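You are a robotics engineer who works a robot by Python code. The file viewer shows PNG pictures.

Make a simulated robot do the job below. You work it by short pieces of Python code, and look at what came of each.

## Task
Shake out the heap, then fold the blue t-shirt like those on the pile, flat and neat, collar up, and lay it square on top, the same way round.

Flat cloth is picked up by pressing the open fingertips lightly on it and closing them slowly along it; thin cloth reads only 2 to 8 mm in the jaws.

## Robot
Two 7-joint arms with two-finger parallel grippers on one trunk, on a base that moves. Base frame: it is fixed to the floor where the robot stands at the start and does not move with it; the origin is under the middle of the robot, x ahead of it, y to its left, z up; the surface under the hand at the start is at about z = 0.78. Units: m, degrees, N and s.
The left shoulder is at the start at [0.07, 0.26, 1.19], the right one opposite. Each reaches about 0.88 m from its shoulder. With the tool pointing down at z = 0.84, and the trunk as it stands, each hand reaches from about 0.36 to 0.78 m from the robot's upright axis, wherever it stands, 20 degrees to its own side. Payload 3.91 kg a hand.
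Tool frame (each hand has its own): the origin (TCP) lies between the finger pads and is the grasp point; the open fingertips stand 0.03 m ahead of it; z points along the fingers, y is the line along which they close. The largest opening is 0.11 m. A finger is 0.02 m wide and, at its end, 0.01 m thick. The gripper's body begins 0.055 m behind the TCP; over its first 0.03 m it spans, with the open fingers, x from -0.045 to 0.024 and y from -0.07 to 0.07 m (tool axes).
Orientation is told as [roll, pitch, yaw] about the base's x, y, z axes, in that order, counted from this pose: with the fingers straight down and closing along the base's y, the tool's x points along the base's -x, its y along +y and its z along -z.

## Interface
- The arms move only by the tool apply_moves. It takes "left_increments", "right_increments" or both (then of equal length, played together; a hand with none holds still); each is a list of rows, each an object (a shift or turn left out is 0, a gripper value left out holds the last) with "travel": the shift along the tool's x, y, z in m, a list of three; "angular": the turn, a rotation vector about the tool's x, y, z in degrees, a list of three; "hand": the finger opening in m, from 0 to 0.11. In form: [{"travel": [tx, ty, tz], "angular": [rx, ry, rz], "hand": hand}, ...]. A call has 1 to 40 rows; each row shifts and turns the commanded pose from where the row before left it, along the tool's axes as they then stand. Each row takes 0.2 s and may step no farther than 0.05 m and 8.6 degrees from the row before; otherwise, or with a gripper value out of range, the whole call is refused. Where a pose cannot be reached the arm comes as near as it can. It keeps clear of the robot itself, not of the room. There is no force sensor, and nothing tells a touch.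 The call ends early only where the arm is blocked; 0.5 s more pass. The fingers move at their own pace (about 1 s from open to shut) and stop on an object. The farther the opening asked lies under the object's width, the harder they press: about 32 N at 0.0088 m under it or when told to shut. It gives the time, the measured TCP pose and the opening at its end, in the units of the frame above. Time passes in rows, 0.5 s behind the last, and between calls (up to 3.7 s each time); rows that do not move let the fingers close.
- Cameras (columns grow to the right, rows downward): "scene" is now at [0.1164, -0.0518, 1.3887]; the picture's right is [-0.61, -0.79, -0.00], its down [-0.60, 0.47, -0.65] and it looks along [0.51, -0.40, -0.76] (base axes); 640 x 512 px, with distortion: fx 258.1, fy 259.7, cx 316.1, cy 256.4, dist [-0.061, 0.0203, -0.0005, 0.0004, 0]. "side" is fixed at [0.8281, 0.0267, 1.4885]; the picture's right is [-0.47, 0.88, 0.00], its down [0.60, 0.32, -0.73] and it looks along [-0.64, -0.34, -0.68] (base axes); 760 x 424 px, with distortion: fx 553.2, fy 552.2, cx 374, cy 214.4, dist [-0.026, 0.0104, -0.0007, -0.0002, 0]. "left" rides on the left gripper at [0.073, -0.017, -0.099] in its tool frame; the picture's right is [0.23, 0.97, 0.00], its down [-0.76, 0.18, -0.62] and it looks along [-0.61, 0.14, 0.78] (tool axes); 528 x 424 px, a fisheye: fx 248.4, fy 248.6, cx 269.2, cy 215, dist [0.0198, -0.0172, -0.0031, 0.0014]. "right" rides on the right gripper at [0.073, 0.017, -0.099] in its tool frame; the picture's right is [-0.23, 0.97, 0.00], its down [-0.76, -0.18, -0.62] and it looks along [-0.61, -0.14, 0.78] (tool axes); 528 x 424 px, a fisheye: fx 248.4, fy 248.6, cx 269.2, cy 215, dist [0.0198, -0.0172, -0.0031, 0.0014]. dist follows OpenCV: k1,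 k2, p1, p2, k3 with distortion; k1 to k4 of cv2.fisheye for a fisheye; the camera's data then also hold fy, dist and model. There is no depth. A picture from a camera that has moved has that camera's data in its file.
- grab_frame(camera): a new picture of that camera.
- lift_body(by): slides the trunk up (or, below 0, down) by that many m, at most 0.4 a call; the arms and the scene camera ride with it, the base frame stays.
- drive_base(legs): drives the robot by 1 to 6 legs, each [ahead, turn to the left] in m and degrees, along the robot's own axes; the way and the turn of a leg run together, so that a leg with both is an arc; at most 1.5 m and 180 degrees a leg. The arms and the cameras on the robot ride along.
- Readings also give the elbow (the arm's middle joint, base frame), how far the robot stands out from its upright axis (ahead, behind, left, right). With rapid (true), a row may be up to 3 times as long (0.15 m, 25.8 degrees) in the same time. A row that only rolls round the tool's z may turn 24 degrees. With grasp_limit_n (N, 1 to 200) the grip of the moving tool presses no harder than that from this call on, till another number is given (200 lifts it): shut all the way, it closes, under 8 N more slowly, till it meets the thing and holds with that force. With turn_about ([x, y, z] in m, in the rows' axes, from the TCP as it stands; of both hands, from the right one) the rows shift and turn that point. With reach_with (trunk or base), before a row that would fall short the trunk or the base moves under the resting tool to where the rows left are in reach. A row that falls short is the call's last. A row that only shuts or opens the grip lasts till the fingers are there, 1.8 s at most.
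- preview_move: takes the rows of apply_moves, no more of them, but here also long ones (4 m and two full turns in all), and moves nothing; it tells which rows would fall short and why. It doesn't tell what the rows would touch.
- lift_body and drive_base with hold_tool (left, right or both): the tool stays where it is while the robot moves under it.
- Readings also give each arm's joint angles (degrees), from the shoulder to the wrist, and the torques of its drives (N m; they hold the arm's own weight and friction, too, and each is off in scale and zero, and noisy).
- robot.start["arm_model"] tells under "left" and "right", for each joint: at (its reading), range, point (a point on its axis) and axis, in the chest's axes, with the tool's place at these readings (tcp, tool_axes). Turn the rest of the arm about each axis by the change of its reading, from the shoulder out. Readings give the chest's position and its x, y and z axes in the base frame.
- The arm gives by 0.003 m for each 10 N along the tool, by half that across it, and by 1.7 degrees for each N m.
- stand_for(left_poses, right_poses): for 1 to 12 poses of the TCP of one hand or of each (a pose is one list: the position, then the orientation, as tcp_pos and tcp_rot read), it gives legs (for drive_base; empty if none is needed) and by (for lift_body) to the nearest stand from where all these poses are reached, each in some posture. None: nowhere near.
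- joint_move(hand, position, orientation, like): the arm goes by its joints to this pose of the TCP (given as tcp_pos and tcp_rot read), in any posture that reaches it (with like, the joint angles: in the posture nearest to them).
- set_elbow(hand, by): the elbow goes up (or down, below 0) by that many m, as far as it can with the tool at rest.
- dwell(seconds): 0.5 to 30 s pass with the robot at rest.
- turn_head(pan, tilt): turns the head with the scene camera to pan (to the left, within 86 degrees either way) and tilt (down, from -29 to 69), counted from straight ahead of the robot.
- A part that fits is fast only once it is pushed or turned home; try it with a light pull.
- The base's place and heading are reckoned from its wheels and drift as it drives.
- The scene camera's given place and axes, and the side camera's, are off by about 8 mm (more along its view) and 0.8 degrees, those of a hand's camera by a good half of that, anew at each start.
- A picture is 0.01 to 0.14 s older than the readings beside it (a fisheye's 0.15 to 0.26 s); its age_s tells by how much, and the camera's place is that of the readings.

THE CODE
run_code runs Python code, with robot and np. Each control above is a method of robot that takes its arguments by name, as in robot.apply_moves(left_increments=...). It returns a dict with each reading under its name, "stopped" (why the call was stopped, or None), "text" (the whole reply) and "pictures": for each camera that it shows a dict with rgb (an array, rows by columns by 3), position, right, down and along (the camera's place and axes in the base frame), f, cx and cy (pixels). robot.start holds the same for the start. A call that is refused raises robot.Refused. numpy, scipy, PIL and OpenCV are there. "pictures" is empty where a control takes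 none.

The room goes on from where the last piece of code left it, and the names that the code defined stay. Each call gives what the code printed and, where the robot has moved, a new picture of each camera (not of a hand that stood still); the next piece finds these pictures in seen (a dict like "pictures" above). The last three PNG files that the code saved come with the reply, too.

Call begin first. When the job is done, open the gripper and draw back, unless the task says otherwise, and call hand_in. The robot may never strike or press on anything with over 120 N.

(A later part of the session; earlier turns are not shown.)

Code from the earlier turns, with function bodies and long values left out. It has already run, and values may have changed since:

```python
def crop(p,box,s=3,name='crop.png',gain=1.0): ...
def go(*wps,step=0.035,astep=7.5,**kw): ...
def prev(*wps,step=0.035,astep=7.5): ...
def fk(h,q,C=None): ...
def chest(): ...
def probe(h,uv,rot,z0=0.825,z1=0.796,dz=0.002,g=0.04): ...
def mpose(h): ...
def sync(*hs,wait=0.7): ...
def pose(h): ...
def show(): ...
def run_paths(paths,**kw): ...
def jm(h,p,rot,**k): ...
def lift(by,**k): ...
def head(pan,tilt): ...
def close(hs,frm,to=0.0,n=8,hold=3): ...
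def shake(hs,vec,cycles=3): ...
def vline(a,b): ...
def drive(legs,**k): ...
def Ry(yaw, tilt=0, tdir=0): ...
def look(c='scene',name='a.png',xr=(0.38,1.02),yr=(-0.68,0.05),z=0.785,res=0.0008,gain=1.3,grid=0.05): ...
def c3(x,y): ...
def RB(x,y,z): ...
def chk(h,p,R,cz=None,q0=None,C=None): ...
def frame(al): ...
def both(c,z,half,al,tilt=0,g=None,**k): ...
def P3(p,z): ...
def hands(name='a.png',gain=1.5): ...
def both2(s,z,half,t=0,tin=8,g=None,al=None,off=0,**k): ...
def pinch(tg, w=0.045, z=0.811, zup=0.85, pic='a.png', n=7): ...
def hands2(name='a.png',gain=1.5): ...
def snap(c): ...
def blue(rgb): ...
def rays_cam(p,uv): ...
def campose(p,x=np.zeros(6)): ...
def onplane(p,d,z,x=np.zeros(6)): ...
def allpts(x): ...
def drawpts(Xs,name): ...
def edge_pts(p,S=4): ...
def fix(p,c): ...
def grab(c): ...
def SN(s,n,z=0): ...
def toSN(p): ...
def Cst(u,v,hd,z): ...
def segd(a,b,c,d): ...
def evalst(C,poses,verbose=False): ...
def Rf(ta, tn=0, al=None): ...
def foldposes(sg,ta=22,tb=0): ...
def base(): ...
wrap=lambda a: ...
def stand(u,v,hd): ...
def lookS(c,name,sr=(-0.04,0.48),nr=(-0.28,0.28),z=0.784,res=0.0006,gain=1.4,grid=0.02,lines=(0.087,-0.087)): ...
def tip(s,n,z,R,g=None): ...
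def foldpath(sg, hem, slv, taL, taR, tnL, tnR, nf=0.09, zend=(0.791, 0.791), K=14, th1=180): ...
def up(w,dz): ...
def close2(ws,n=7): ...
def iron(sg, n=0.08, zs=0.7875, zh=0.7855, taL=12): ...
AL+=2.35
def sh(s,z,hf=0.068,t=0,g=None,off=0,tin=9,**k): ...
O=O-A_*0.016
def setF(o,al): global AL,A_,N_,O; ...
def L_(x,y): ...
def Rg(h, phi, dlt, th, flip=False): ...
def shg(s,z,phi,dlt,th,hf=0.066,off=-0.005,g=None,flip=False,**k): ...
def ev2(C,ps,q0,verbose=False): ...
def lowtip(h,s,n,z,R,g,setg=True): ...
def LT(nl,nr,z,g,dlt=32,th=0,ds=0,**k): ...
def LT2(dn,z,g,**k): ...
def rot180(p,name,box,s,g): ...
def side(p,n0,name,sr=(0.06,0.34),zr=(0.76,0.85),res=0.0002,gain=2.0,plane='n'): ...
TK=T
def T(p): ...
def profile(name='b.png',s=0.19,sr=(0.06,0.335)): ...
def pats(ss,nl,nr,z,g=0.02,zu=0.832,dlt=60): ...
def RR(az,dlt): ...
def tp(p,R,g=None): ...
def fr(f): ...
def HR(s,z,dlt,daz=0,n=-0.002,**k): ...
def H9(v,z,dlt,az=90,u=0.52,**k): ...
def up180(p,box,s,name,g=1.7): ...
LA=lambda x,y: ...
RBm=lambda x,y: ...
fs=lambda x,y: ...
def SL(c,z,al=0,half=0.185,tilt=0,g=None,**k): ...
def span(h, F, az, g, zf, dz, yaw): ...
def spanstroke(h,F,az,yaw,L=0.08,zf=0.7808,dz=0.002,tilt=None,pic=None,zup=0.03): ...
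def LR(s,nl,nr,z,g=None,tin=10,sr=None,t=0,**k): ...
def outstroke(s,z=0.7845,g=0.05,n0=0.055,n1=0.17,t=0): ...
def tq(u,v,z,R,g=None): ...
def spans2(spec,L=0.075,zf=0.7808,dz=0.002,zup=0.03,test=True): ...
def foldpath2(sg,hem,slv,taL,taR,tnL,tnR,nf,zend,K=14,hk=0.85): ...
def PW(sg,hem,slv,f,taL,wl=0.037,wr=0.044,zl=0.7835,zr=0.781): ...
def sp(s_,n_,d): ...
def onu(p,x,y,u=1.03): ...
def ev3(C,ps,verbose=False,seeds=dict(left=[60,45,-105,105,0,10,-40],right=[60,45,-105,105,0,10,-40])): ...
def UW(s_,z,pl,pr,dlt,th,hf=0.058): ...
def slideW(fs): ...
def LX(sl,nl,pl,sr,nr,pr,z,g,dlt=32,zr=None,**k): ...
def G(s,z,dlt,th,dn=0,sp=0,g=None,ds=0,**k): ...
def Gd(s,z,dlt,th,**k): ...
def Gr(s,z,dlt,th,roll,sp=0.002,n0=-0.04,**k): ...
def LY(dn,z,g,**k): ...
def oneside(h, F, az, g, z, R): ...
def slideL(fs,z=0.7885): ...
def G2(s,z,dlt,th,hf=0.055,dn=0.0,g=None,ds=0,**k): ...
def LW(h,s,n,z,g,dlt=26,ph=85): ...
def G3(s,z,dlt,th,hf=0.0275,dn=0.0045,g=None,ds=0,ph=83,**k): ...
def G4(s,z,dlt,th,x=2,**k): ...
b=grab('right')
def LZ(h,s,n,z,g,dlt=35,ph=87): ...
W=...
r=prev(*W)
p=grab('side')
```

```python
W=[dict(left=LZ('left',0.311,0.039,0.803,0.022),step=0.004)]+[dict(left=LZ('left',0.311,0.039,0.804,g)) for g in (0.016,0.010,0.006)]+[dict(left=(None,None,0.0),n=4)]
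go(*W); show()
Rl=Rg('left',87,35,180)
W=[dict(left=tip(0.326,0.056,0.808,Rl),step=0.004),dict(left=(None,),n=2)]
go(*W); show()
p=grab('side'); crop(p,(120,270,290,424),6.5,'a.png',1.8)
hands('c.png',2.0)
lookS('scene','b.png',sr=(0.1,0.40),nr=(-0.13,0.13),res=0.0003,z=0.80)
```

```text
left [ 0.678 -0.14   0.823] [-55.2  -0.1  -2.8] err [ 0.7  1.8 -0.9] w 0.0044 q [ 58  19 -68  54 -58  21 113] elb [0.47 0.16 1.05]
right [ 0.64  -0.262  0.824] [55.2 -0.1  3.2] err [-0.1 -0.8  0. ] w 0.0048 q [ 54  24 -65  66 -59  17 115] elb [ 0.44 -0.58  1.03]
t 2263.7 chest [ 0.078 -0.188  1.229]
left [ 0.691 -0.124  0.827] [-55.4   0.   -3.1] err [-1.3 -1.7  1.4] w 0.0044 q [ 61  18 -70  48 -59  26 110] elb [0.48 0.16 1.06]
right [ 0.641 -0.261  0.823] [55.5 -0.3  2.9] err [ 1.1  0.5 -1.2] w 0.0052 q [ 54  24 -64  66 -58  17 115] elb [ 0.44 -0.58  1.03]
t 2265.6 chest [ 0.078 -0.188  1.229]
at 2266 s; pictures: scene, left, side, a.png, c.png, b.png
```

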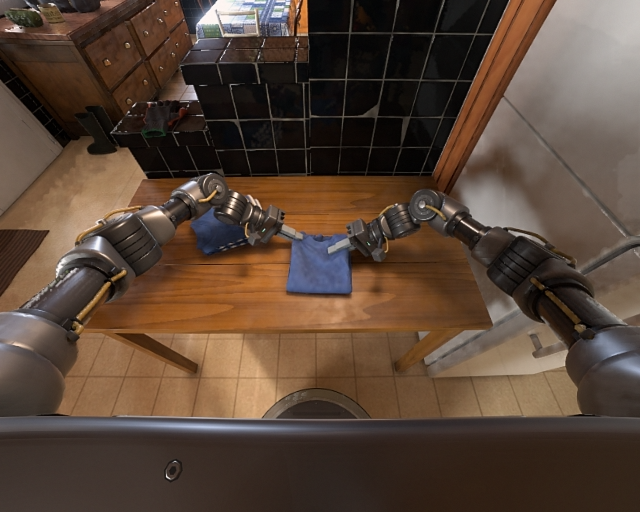

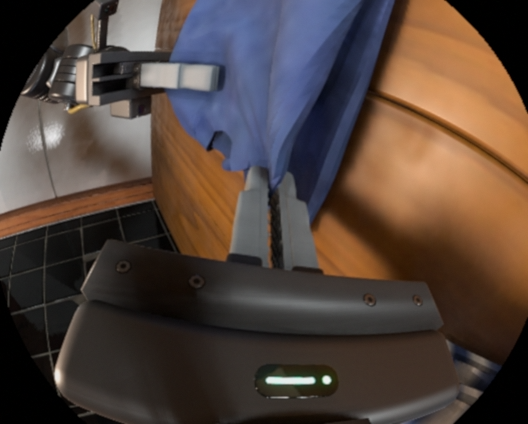

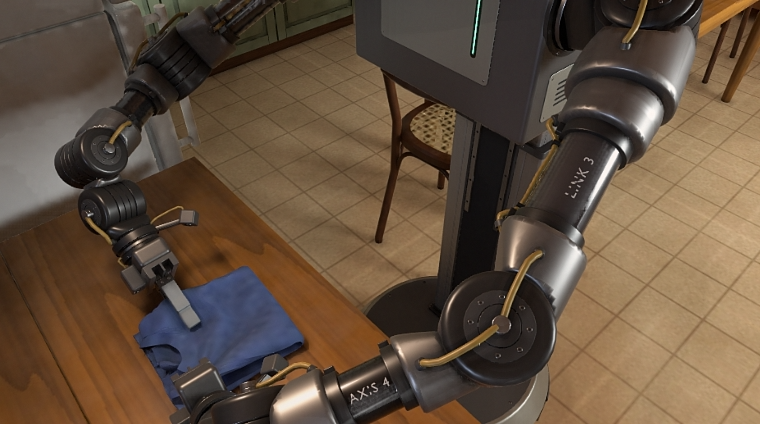

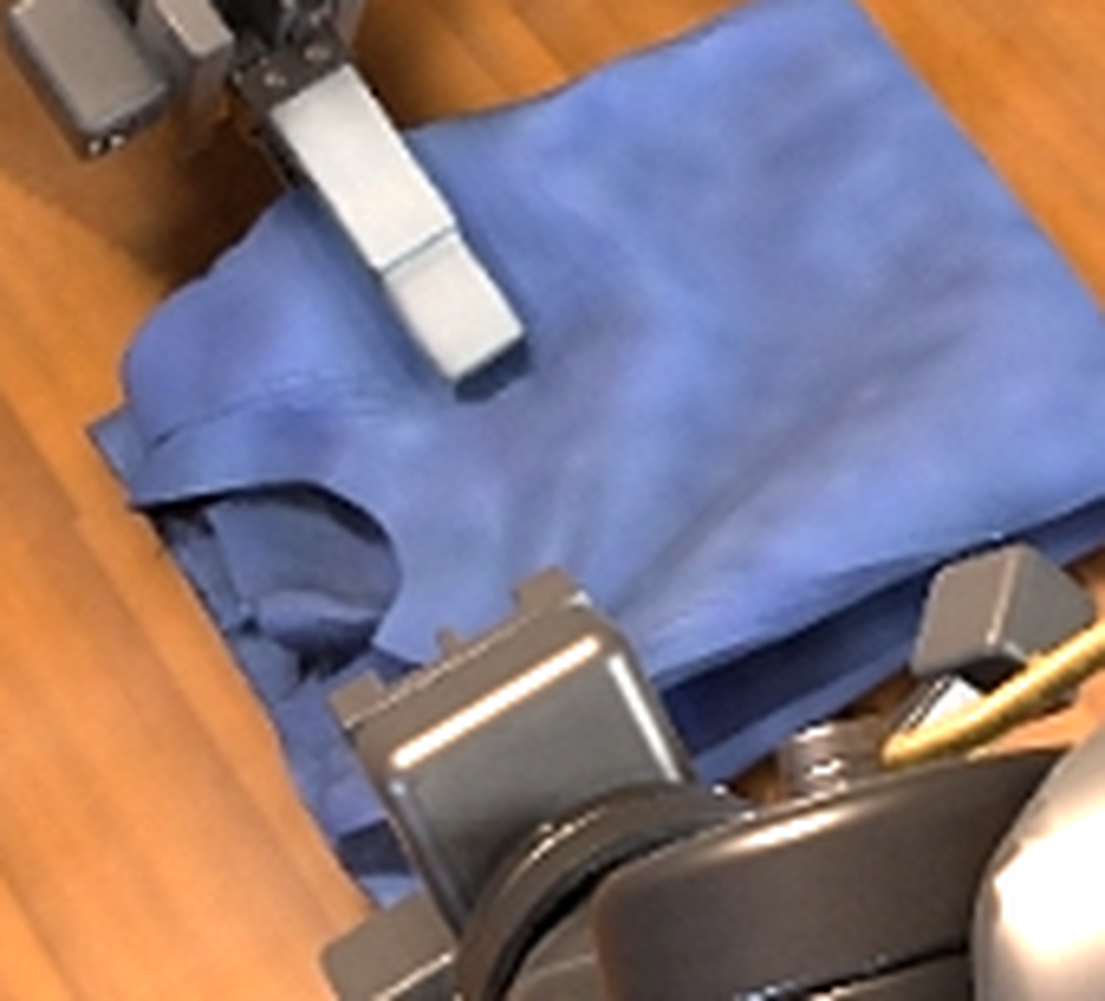

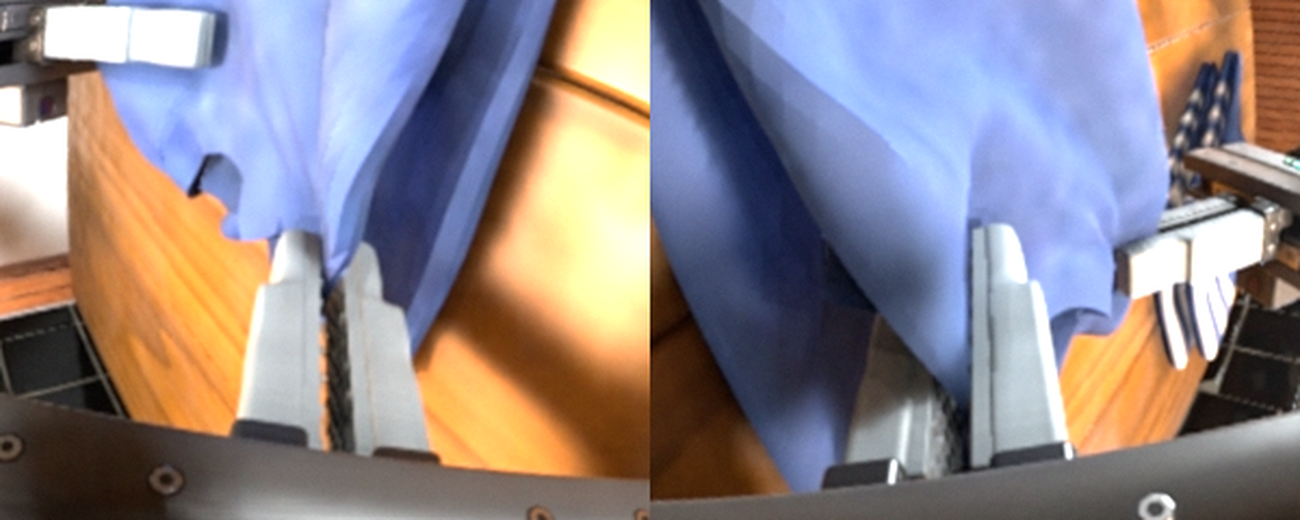

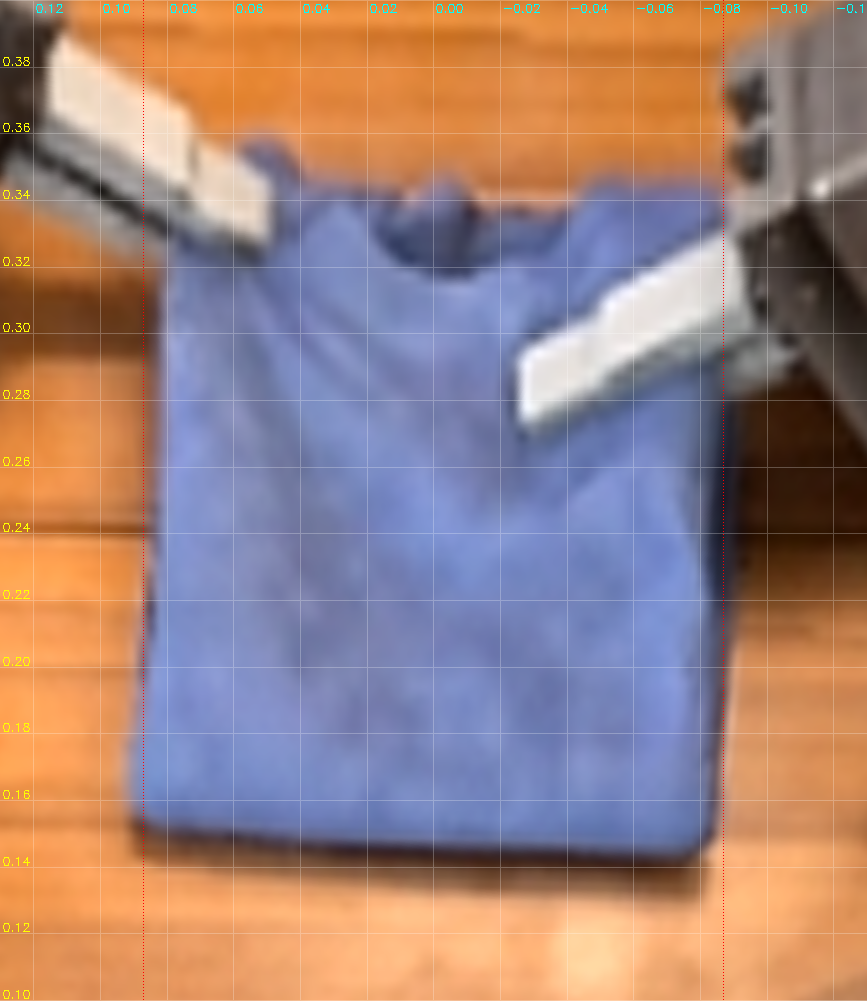

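```python
go(dict(left=tip(0.322,0.053,0.806,Rl),step=0.003))
W=[dict(right=LZ('right',0.273,-0.034,0.804,0.011)),dict(right=LZ('right',0.273,-0.035,0.804,0.019)),dict(right=(None,),n=3),
   dict(right=LZ('right',0.274,-0.066,0.806,0.019),step=0.005),dict(right=(None,),n=2)]
r=prev(*W); assert 'short' not in r['text']
go(*W); show()
p=grab('side'); crop(p,(120,250,320,424),5.5,'a.png',1.8)
hands('c.png',2.0)
lookS('scene','b.png',sr=(0.1,0.40),nr=(-0.13,0.13),res=0.0003,z=0.80)
```

```text
every row is in reach
left [ 0.688 -0.125  0.822] [-55.2  -0.1  -2.9] err [ 0.2  0.9 -1.2] w 0.0044 q [ 60  18 -70  49 -59  25 110] elb [0.48 0.16 1.06]
right [ 0.64 -0.29  0.83] [54.9 -0.1  3.1] err [-0.  -1.1 -1.2] w 0.0192 q [ 54  27 -64  67 -61  18 114] elb [ 0.44 -0.6   1.04]
t 2270.0 chest [ 0.078 -0.188  1.229]
at 2270 s; pictures: scene, right, left, side, a.png, c.png, b.png
```

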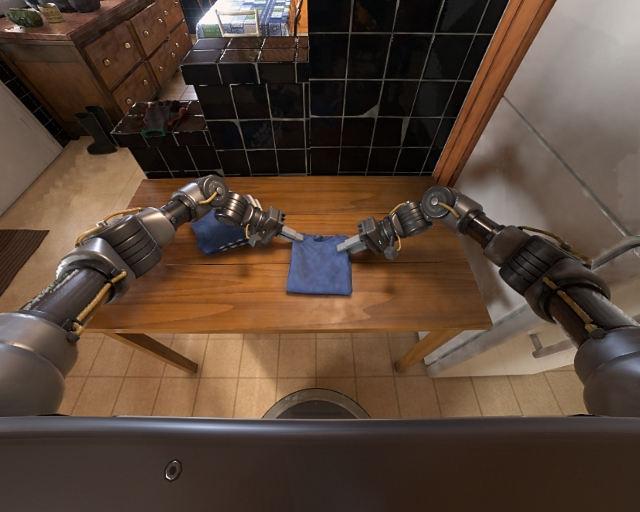

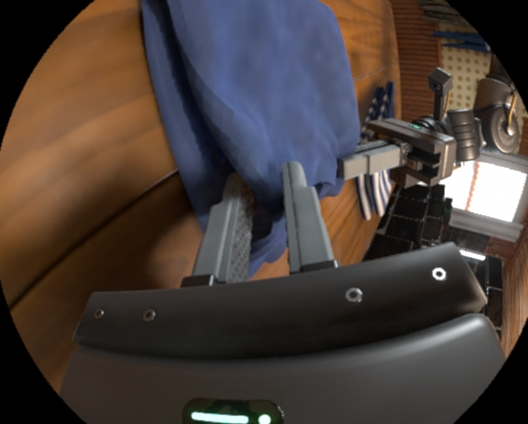

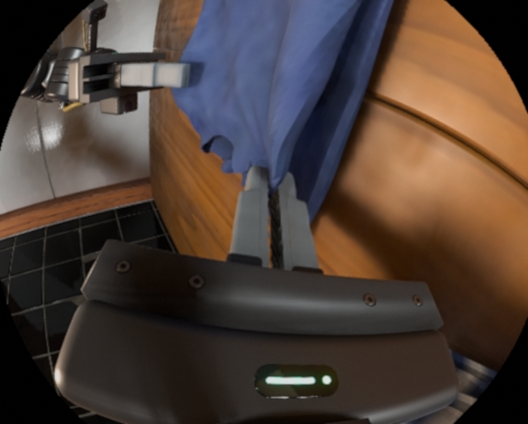

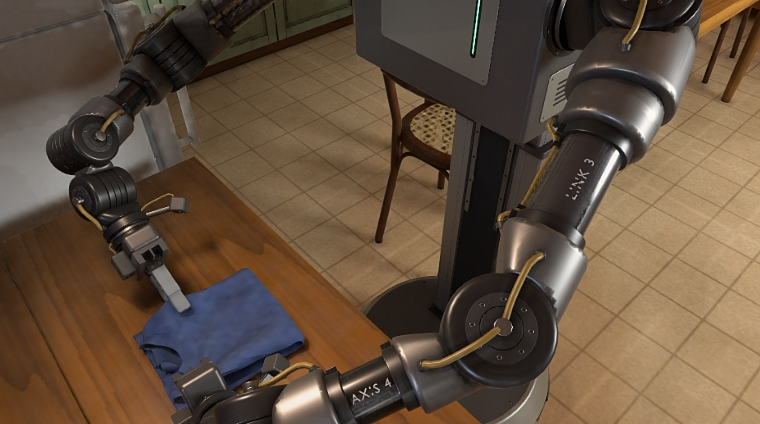

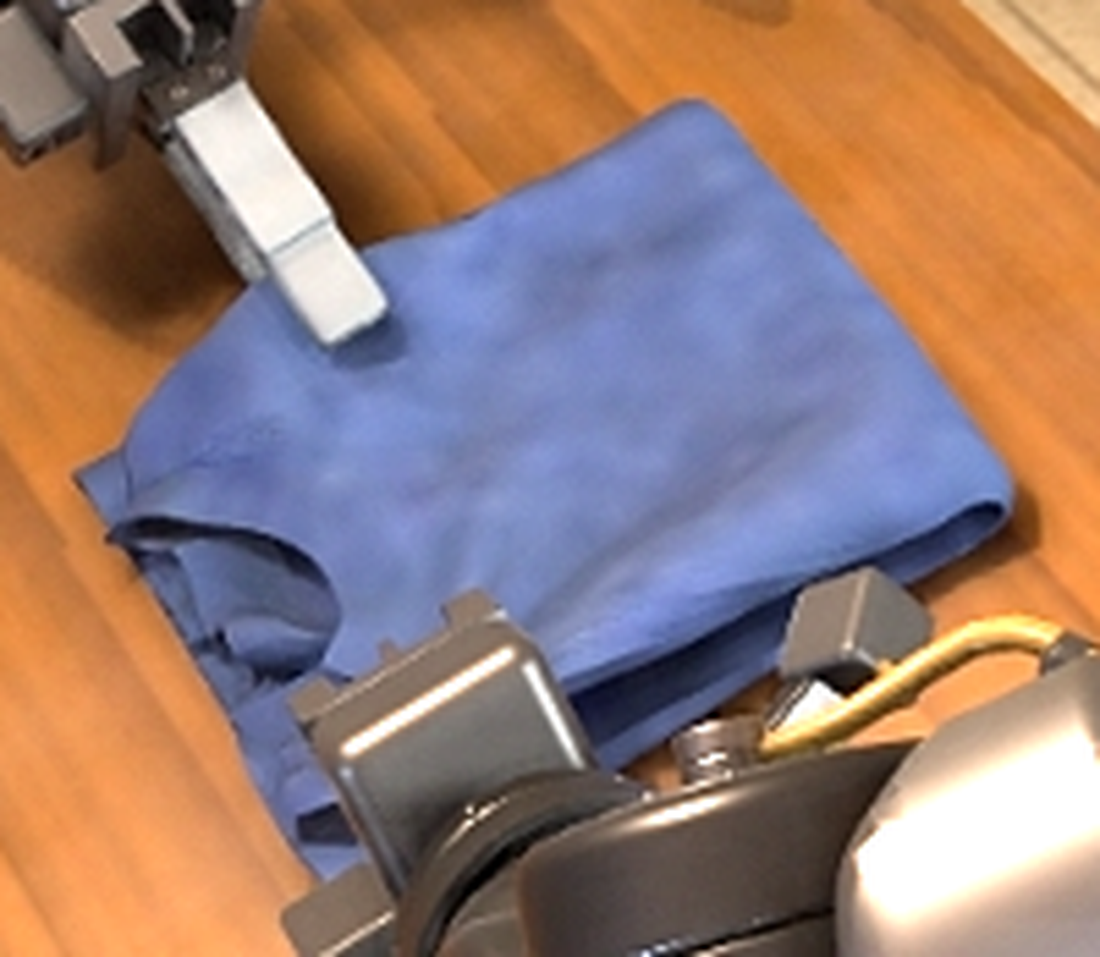

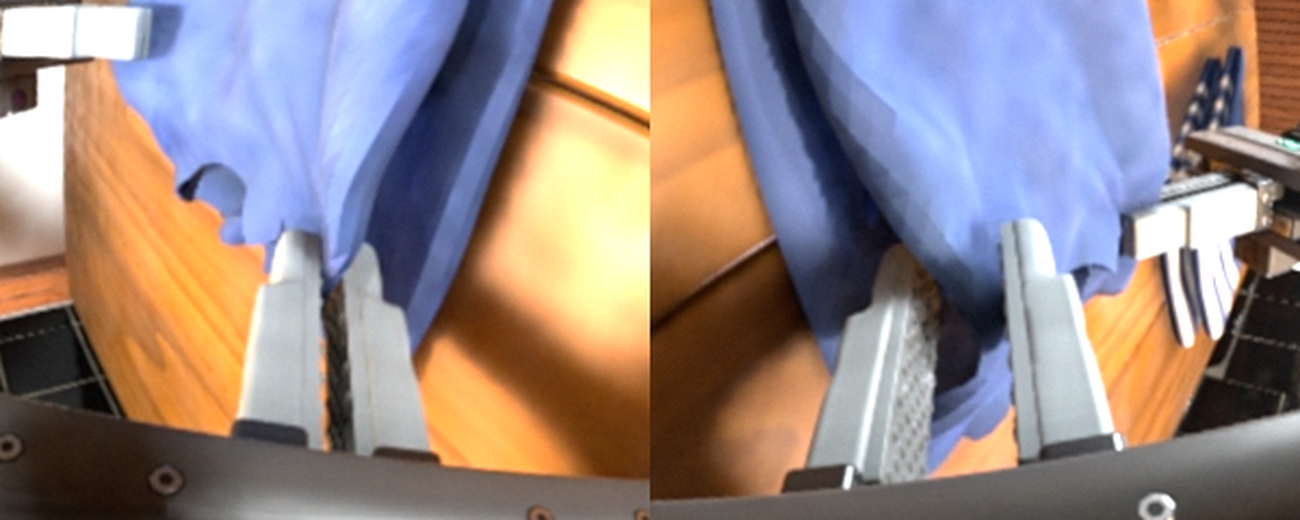

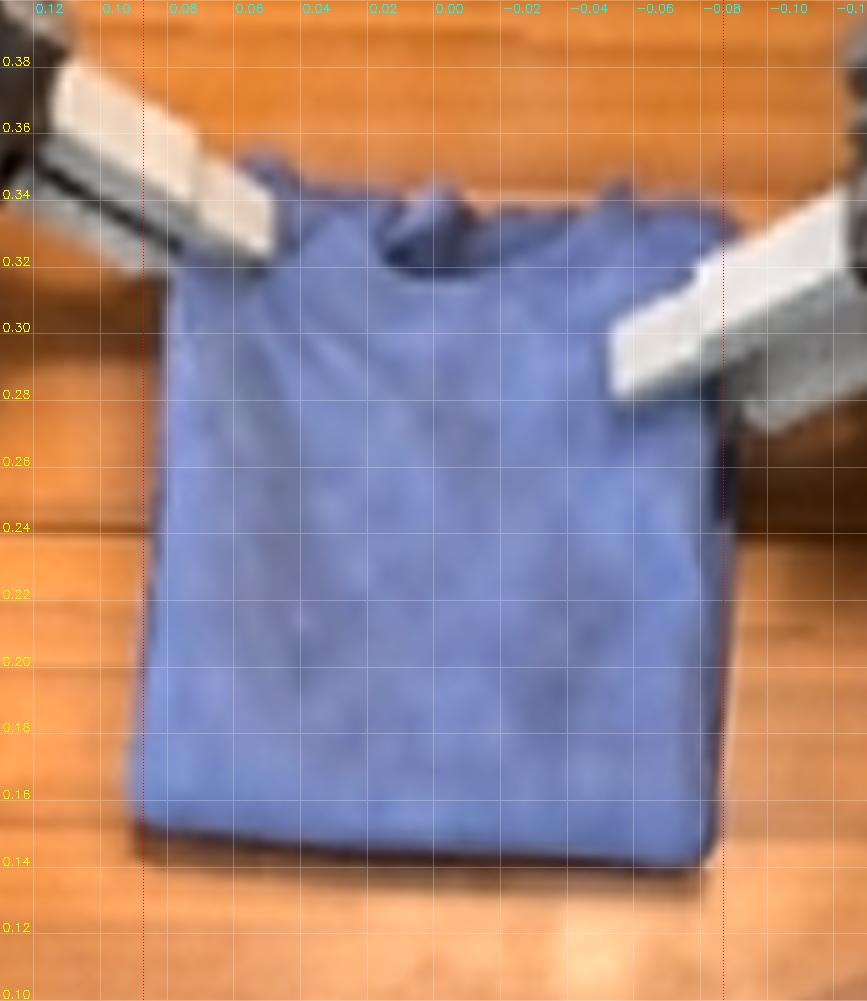

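```python
W=[dict(right=LZ('right',0.278,-0.062,0.804,0.022),step=0.004),dict(right=LZ('right',0.314,-0.062,0.803,0.022),step=0.004),dict(right=(None,),n=2)]
r=prev(*W); assert 'short' not in r['text']
go(*W); show()
p=grab('side'); crop(p,(110,250,310,424),5.5,'a.png',1.8)
hands('c.png',2.0)
lookS('scene','b.png',sr=(0.1,0.40),nr=(-0.13,0.13),res=0.0003,z=0.80)
```

```text
every row is in reach
left [ 0.688 -0.125  0.822] [-55.2  -0.1  -2.9] err [ 0.1  0.9 -1.1] w 0.0044 q [ 60  18 -70  49 -59  25 110] elb [0.48 0.16 1.06]
right [ 0.68  -0.284  0.828] [54.9 -0.1  3.1] err [-0.1 -0.7 -1. ] w 0.0223 q [ 60  20 -69  51 -62  25 108] elb [ 0.47 -0.56  1.06]
t 2272.9 chest [ 0.078 -0.188  1.229]
at 2273 s; pictures: scene, right, side, a.png, c.png, b.png
```

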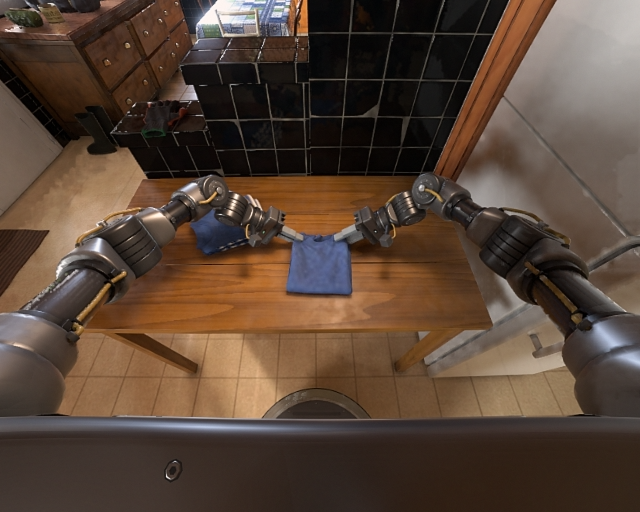

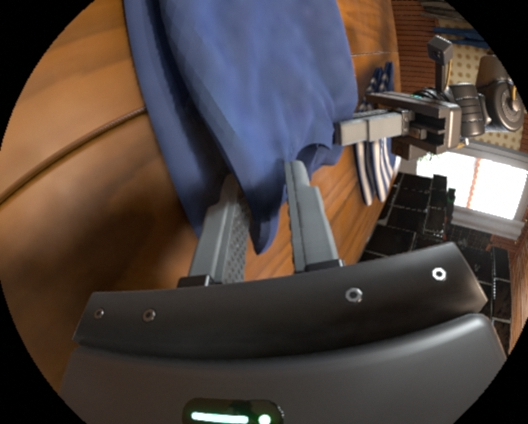

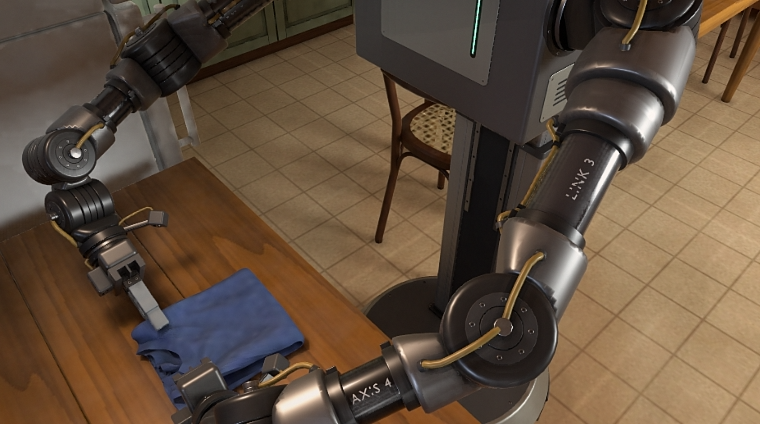

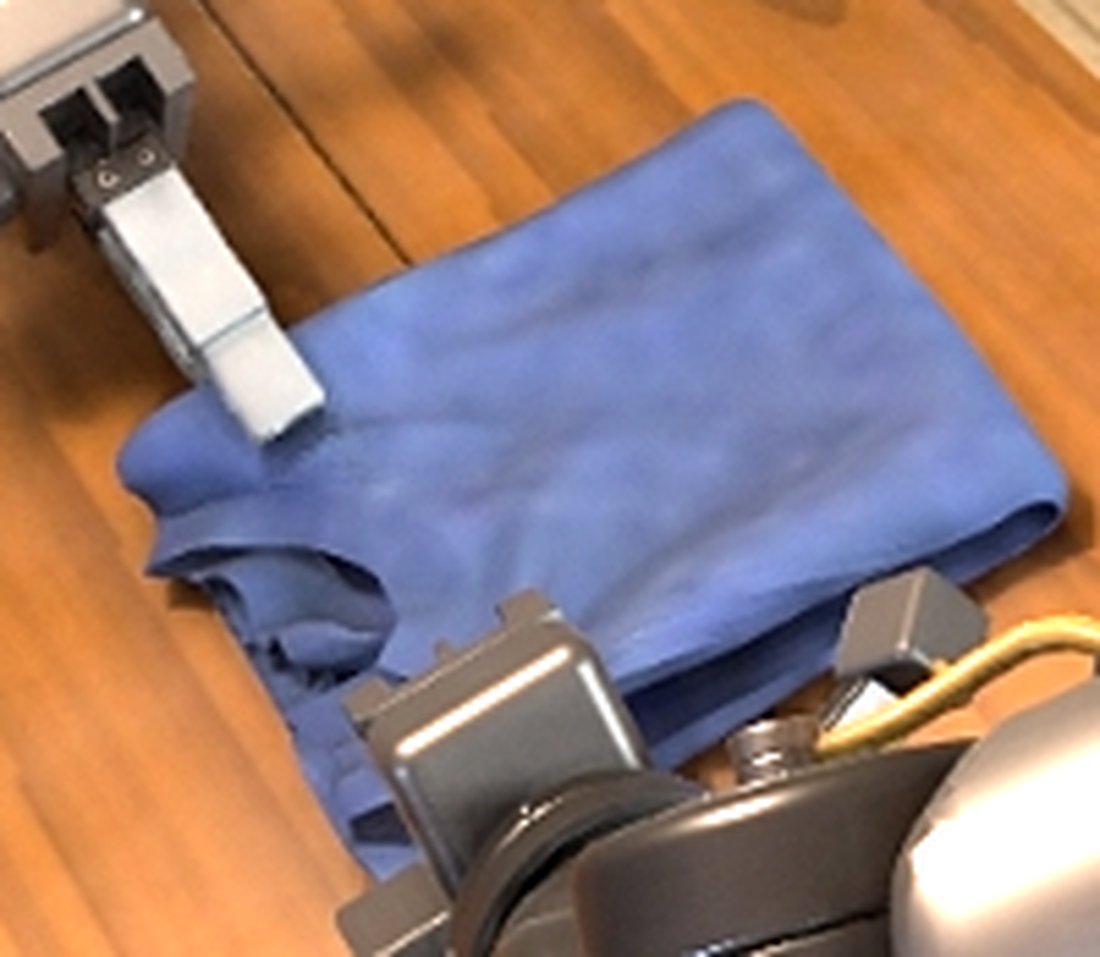

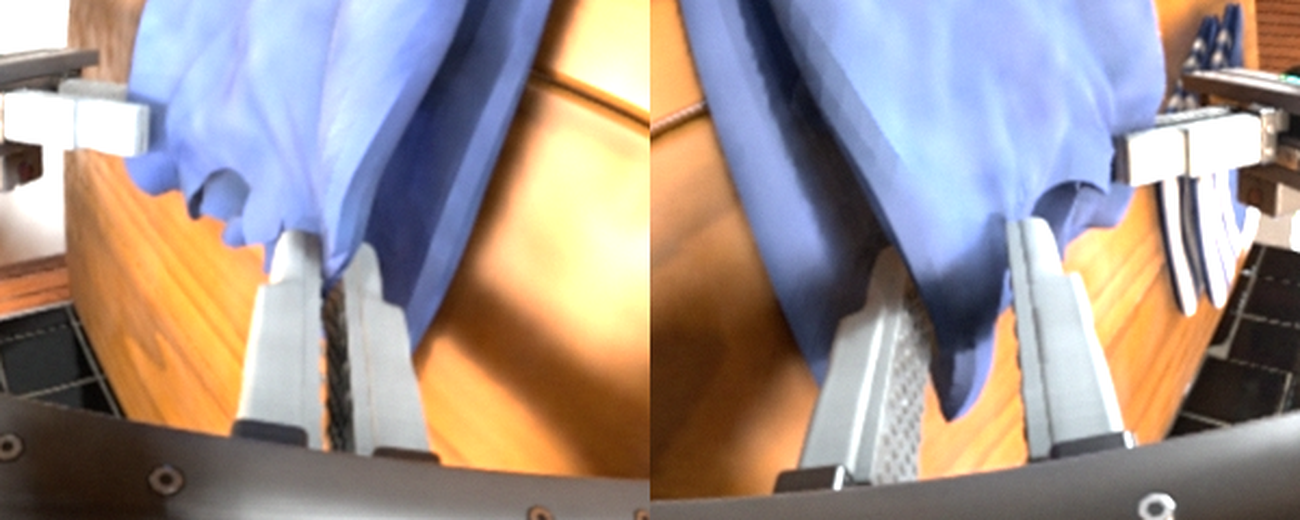

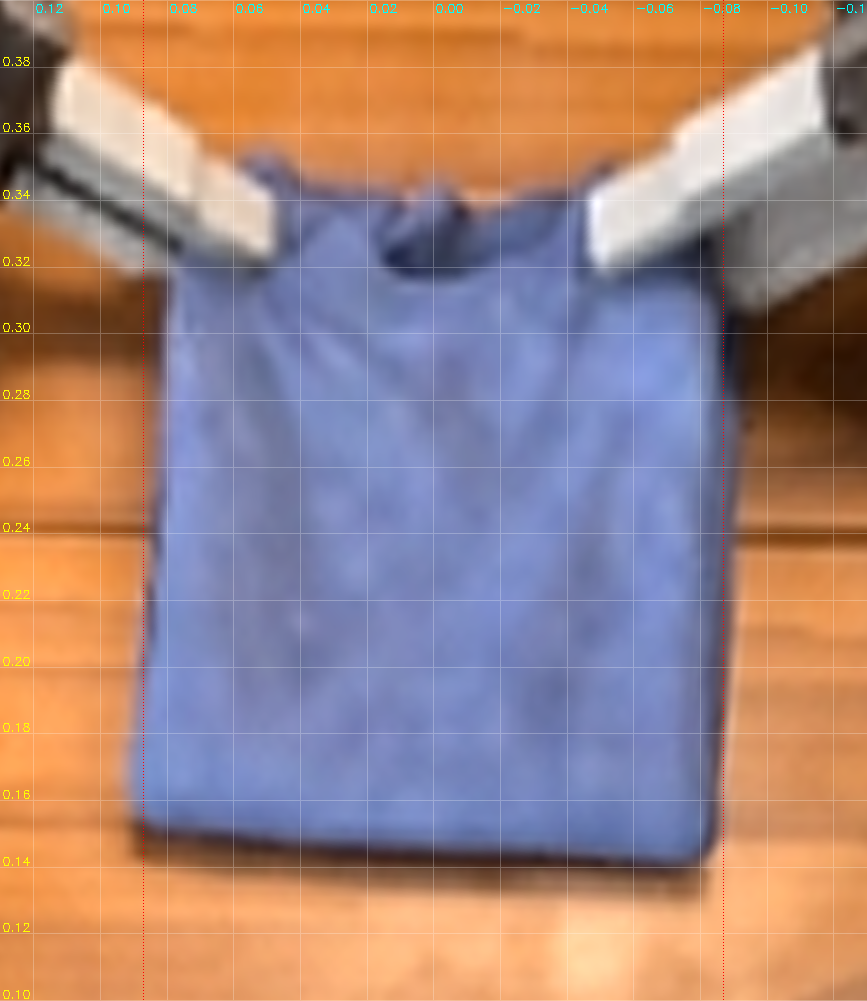

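```python
W=[dict(right=LZ('right',0.32,-0.060,0.803,0.022),step=0.004)]+[dict(right=LZ('right',0.32,-0.060,0.803,g)) for g in (0.016,0.010,0.006)]+[dict(right=(None,None,0.0),n=4)]
go(*W); show()
Rr=Rg('right',87,35,180)
go(dict(right=tip(0.321,-0.066,0.805,Rr),left=tip(0.321,0.052,0.805,Rl),step=0.003),dict(left=(None,),n=2)); show()
lookS('scene','b.png',sr=(0.1,0.40),nr=(-0.13,0.13),res=0.0003,z=0.80)
def LZ2(nl,nr,z,g,**k): return dict(left=LZ('left',0.321,nl,z,g),right=LZ('right',0.321,nr,z,g),**k)
W=[LZ2(0.054,-0.068,0.803,0.010),LZ2(0.054,-0.068,0.803,0.017),dict(left=(None,),n=3),LZ2(0.075,-0.089,0.804,0.017,step=0.005),LZ2(0.10,-0.112,0.815,0.017,step=0.007),LZ2(0.11,-0.12,0.86,0.017,step=0.012)]
r=prev(*W); assert 'short' not in r['text']
go(*W); show()
W=[dict(left=tip(0.27,0.12,0.90,Rg('left',87,50,180)),right=tip(0.27,-0.13,0.90,Rg('right',87,50,180))),dict(left=(None,),n=2)]
r=prev(*W); assert 'short' not in r['text']
go(*W)
p=grab('side'); crop(p,(110,240,330,424),5,'a.png',1.8)
lookS('scene','c.png',sr=(0.1,0.40),nr=(-0.13,0.13),res=0.0003,z=0.797)
```

```text
left [ 0.688 -0.125  0.822] [-55.2  -0.1  -2.9] err [ 0.2  1.  -1.2] w 0.0044 q [ 60  18 -70  49 -59  25 110] elb [0.48 0.16 1.06]
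right [ 0.687 -0.287  0.823] [55.1  0.   3.5] err [ 0.5 -1.2 -0.2] w 0.0038 q [ 62  18 -72  45 -62  29 105] elb [ 0.47 -0.55  1.07]
t 2275.3 chest [ 0.078 -0.188  1.229]
left [ 0.687 -0.127  0.821] [-55.3  -0.1  -2.9] err [-0.1 -0.  -1.4] w 0.0044 q [ 60  18 -69  50 -59  24 110] elb [0.47 0.16 1.05]
right [ 0.687 -0.295  0.822] [55.1  0.   3.5] err [-0.7 -1.   0.2] w 0.0038 q [ 62  19 -72  44 -62  30 105] elb [ 0.47 -0.55  1.06]
t 2276.4 chest [ 0.078 -0.188  1.229]
every row is in reach
left [ 0.688 -0.073  0.884] [-55.2  -0.1  -2.9] err [1.2 0.4 0. ] w 0.0172 q [ 62  27 -64  61 -65  23 114] elb [0.47 0.22 1.08]
right [ 0.689 -0.343  0.884] [55.  -0.1  3.4] err [ 1.2 -0.2  0. ] w 0.0171 q [ 65  27 -66  54 -69  28 108] elb [ 0.47 -0.6   1.09]
t 2280.4 chest [ 0.078 -0.187  1.229]
every row is in reach
at 2282 s; pictures: scene, right, left, side, b.png, a.png, c.png
```

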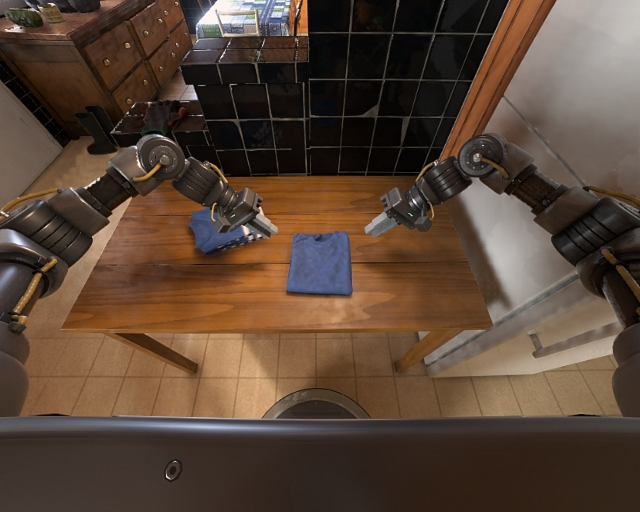

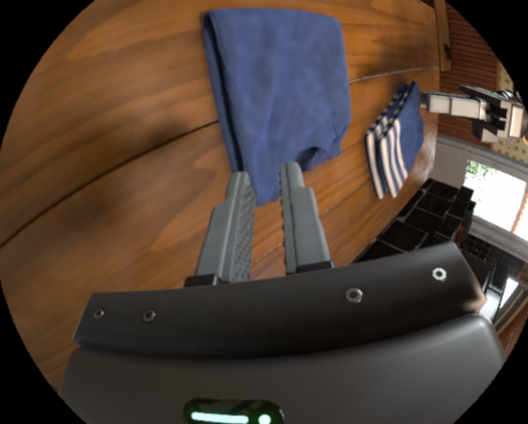

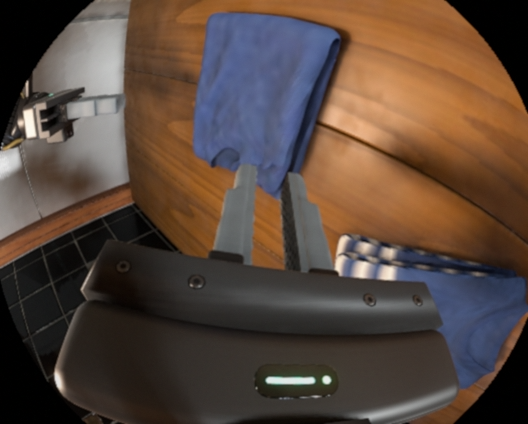

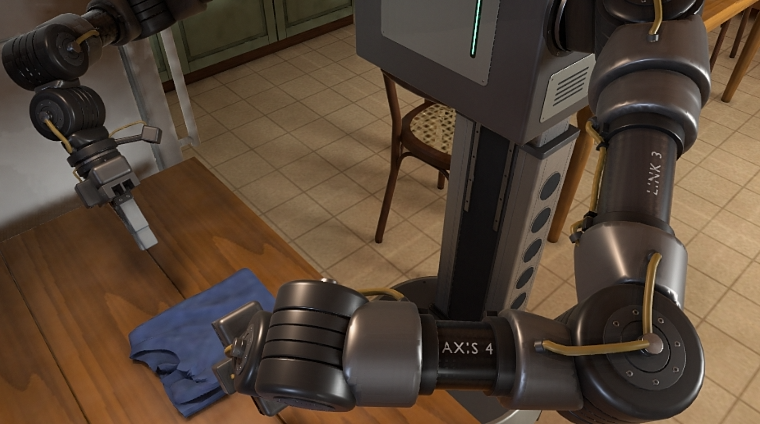

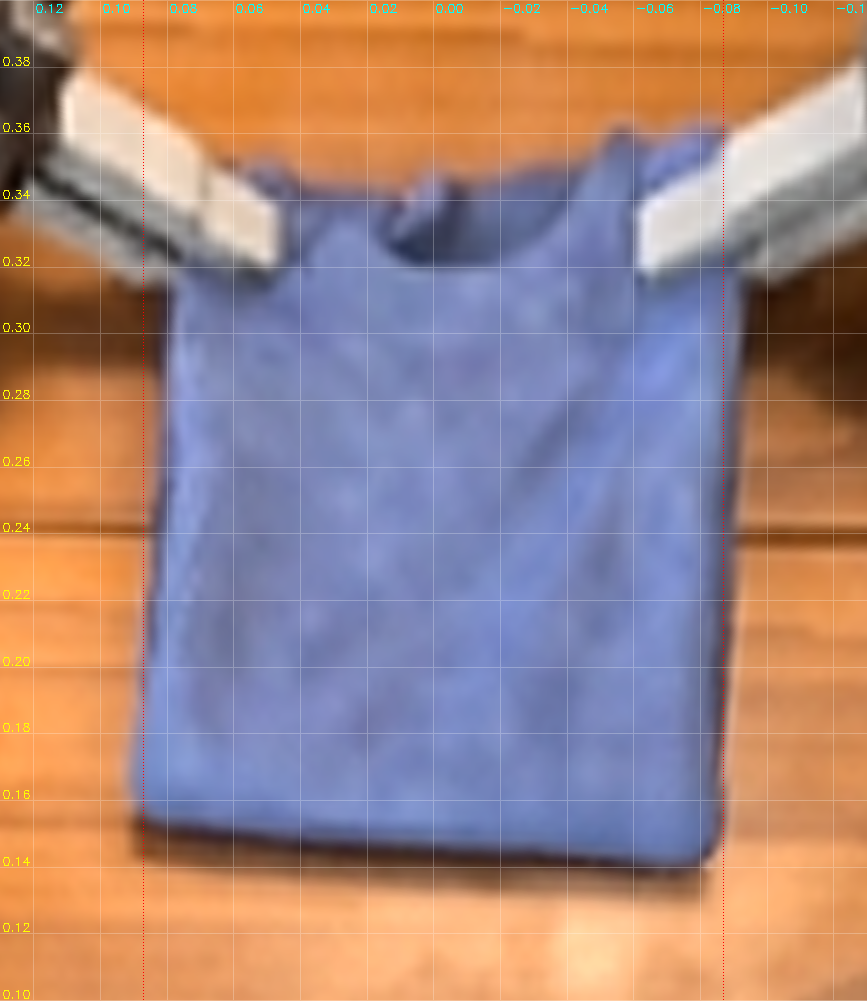

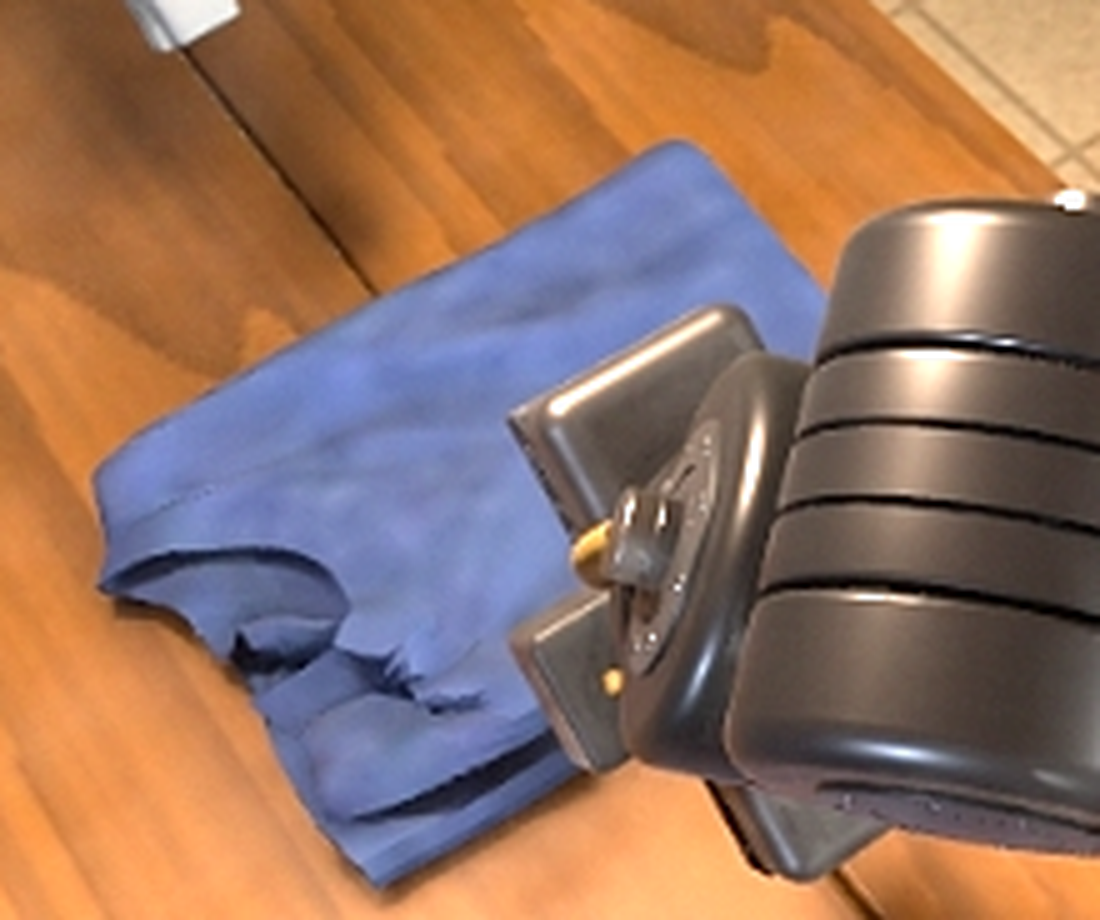

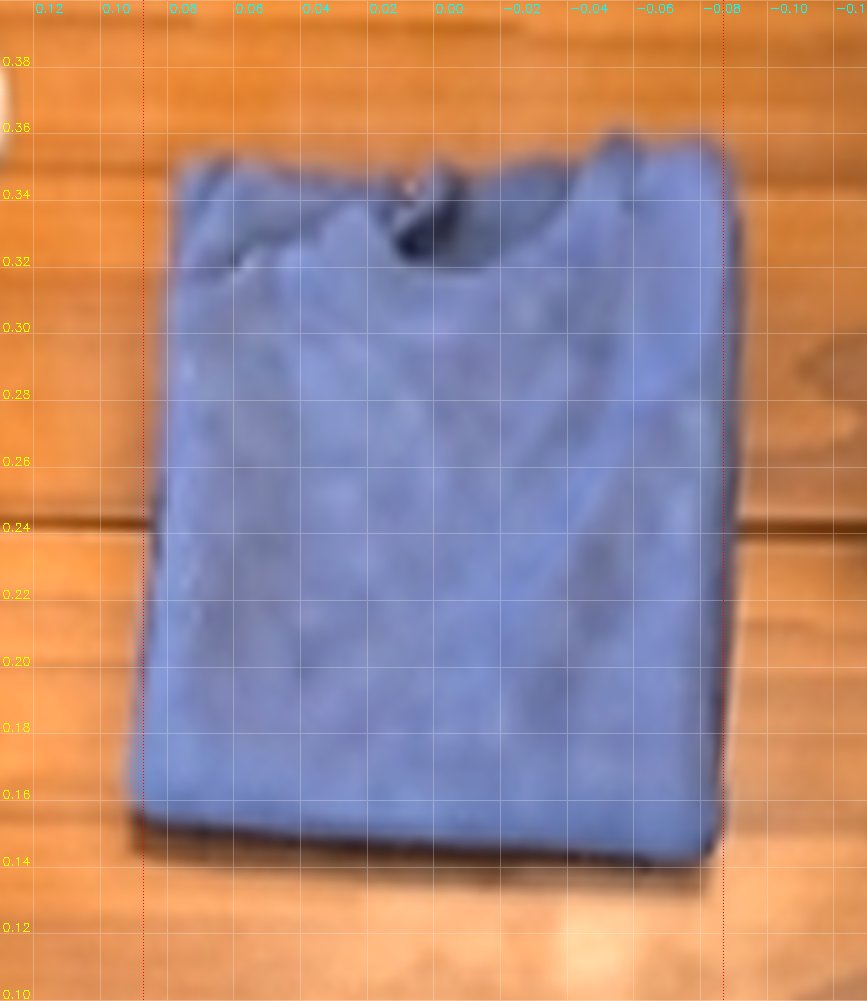

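```python
setF(SN(0,0.011),AL-3.0); print(O,AL)
r=prev(TK(0.25,0.09,-0.09,0.87,dlt=35),TK(0.25,0.08,-0.08,0.845,dlt=25)); assert 'short' not in r['text']
profile('b.png',s=0.25,sr=(0.12,0.39)); show()
W=[TK(0.30,0.07,-0.07,0.88,0.09,dlt=65),dict(left=(None,),n=2)]
r=prev(*W); assert 'short' not in r['text']
go(*W); show()
a=lookS('left','a.png',sr=(0.22,0.40),nr=(-0.11,0.11),res=0.0002,gain=2.0,z=0.80,grid=0.01)
b=lookS('right','c.png',sr=(0.22,0.40),nr=(-0.11,0.11),res=0.0002,gain=2.2,z=0.80,grid=0.01)
```

```text
[ 0.365 -0.194  0.   ] -2.7
every row is in reach
left [ 0.62  -0.099  0.857] [  0.1 -65.2 -93.1] err [ 0.  -0.6 -1. ] w 0.0172 q [ 55  35 -75  79 -41  29  36] elb [0.43 0.26 1.05]
right [ 0.61  -0.312  0.858] [ -0.8 -65.1  88.1] err [0.1 1.2 0.2] w 0.0171 q [ 52  39 -73  85 -38  25  39] elb [ 0.39 -0.67  1.05]
t 2286.0 chest [ 0.078 -0.187  1.229]
every row is in reach
left [ 0.67  -0.125  0.908] [  0.  -25.  -92.8] err [1.1 0.7 0.4] w 0.0901 q [ 80  19 -86  74 -68   6  52] elb [0.52 0.16 1.17]
right [ 0.659 -0.291  0.907] [ -0.1 -24.8  87.2] err [-1.8 -0.6 -0.3] w 0.0893 q [ 79  24 -85  81 -68   3  57] elb [ 0.49 -0.58  1.16]
t 2288.1 chest [ 0.079 -0.187  1.229]
at 2288 s; pictures: scene, right, left, side, b.png, a.png, c.png
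```

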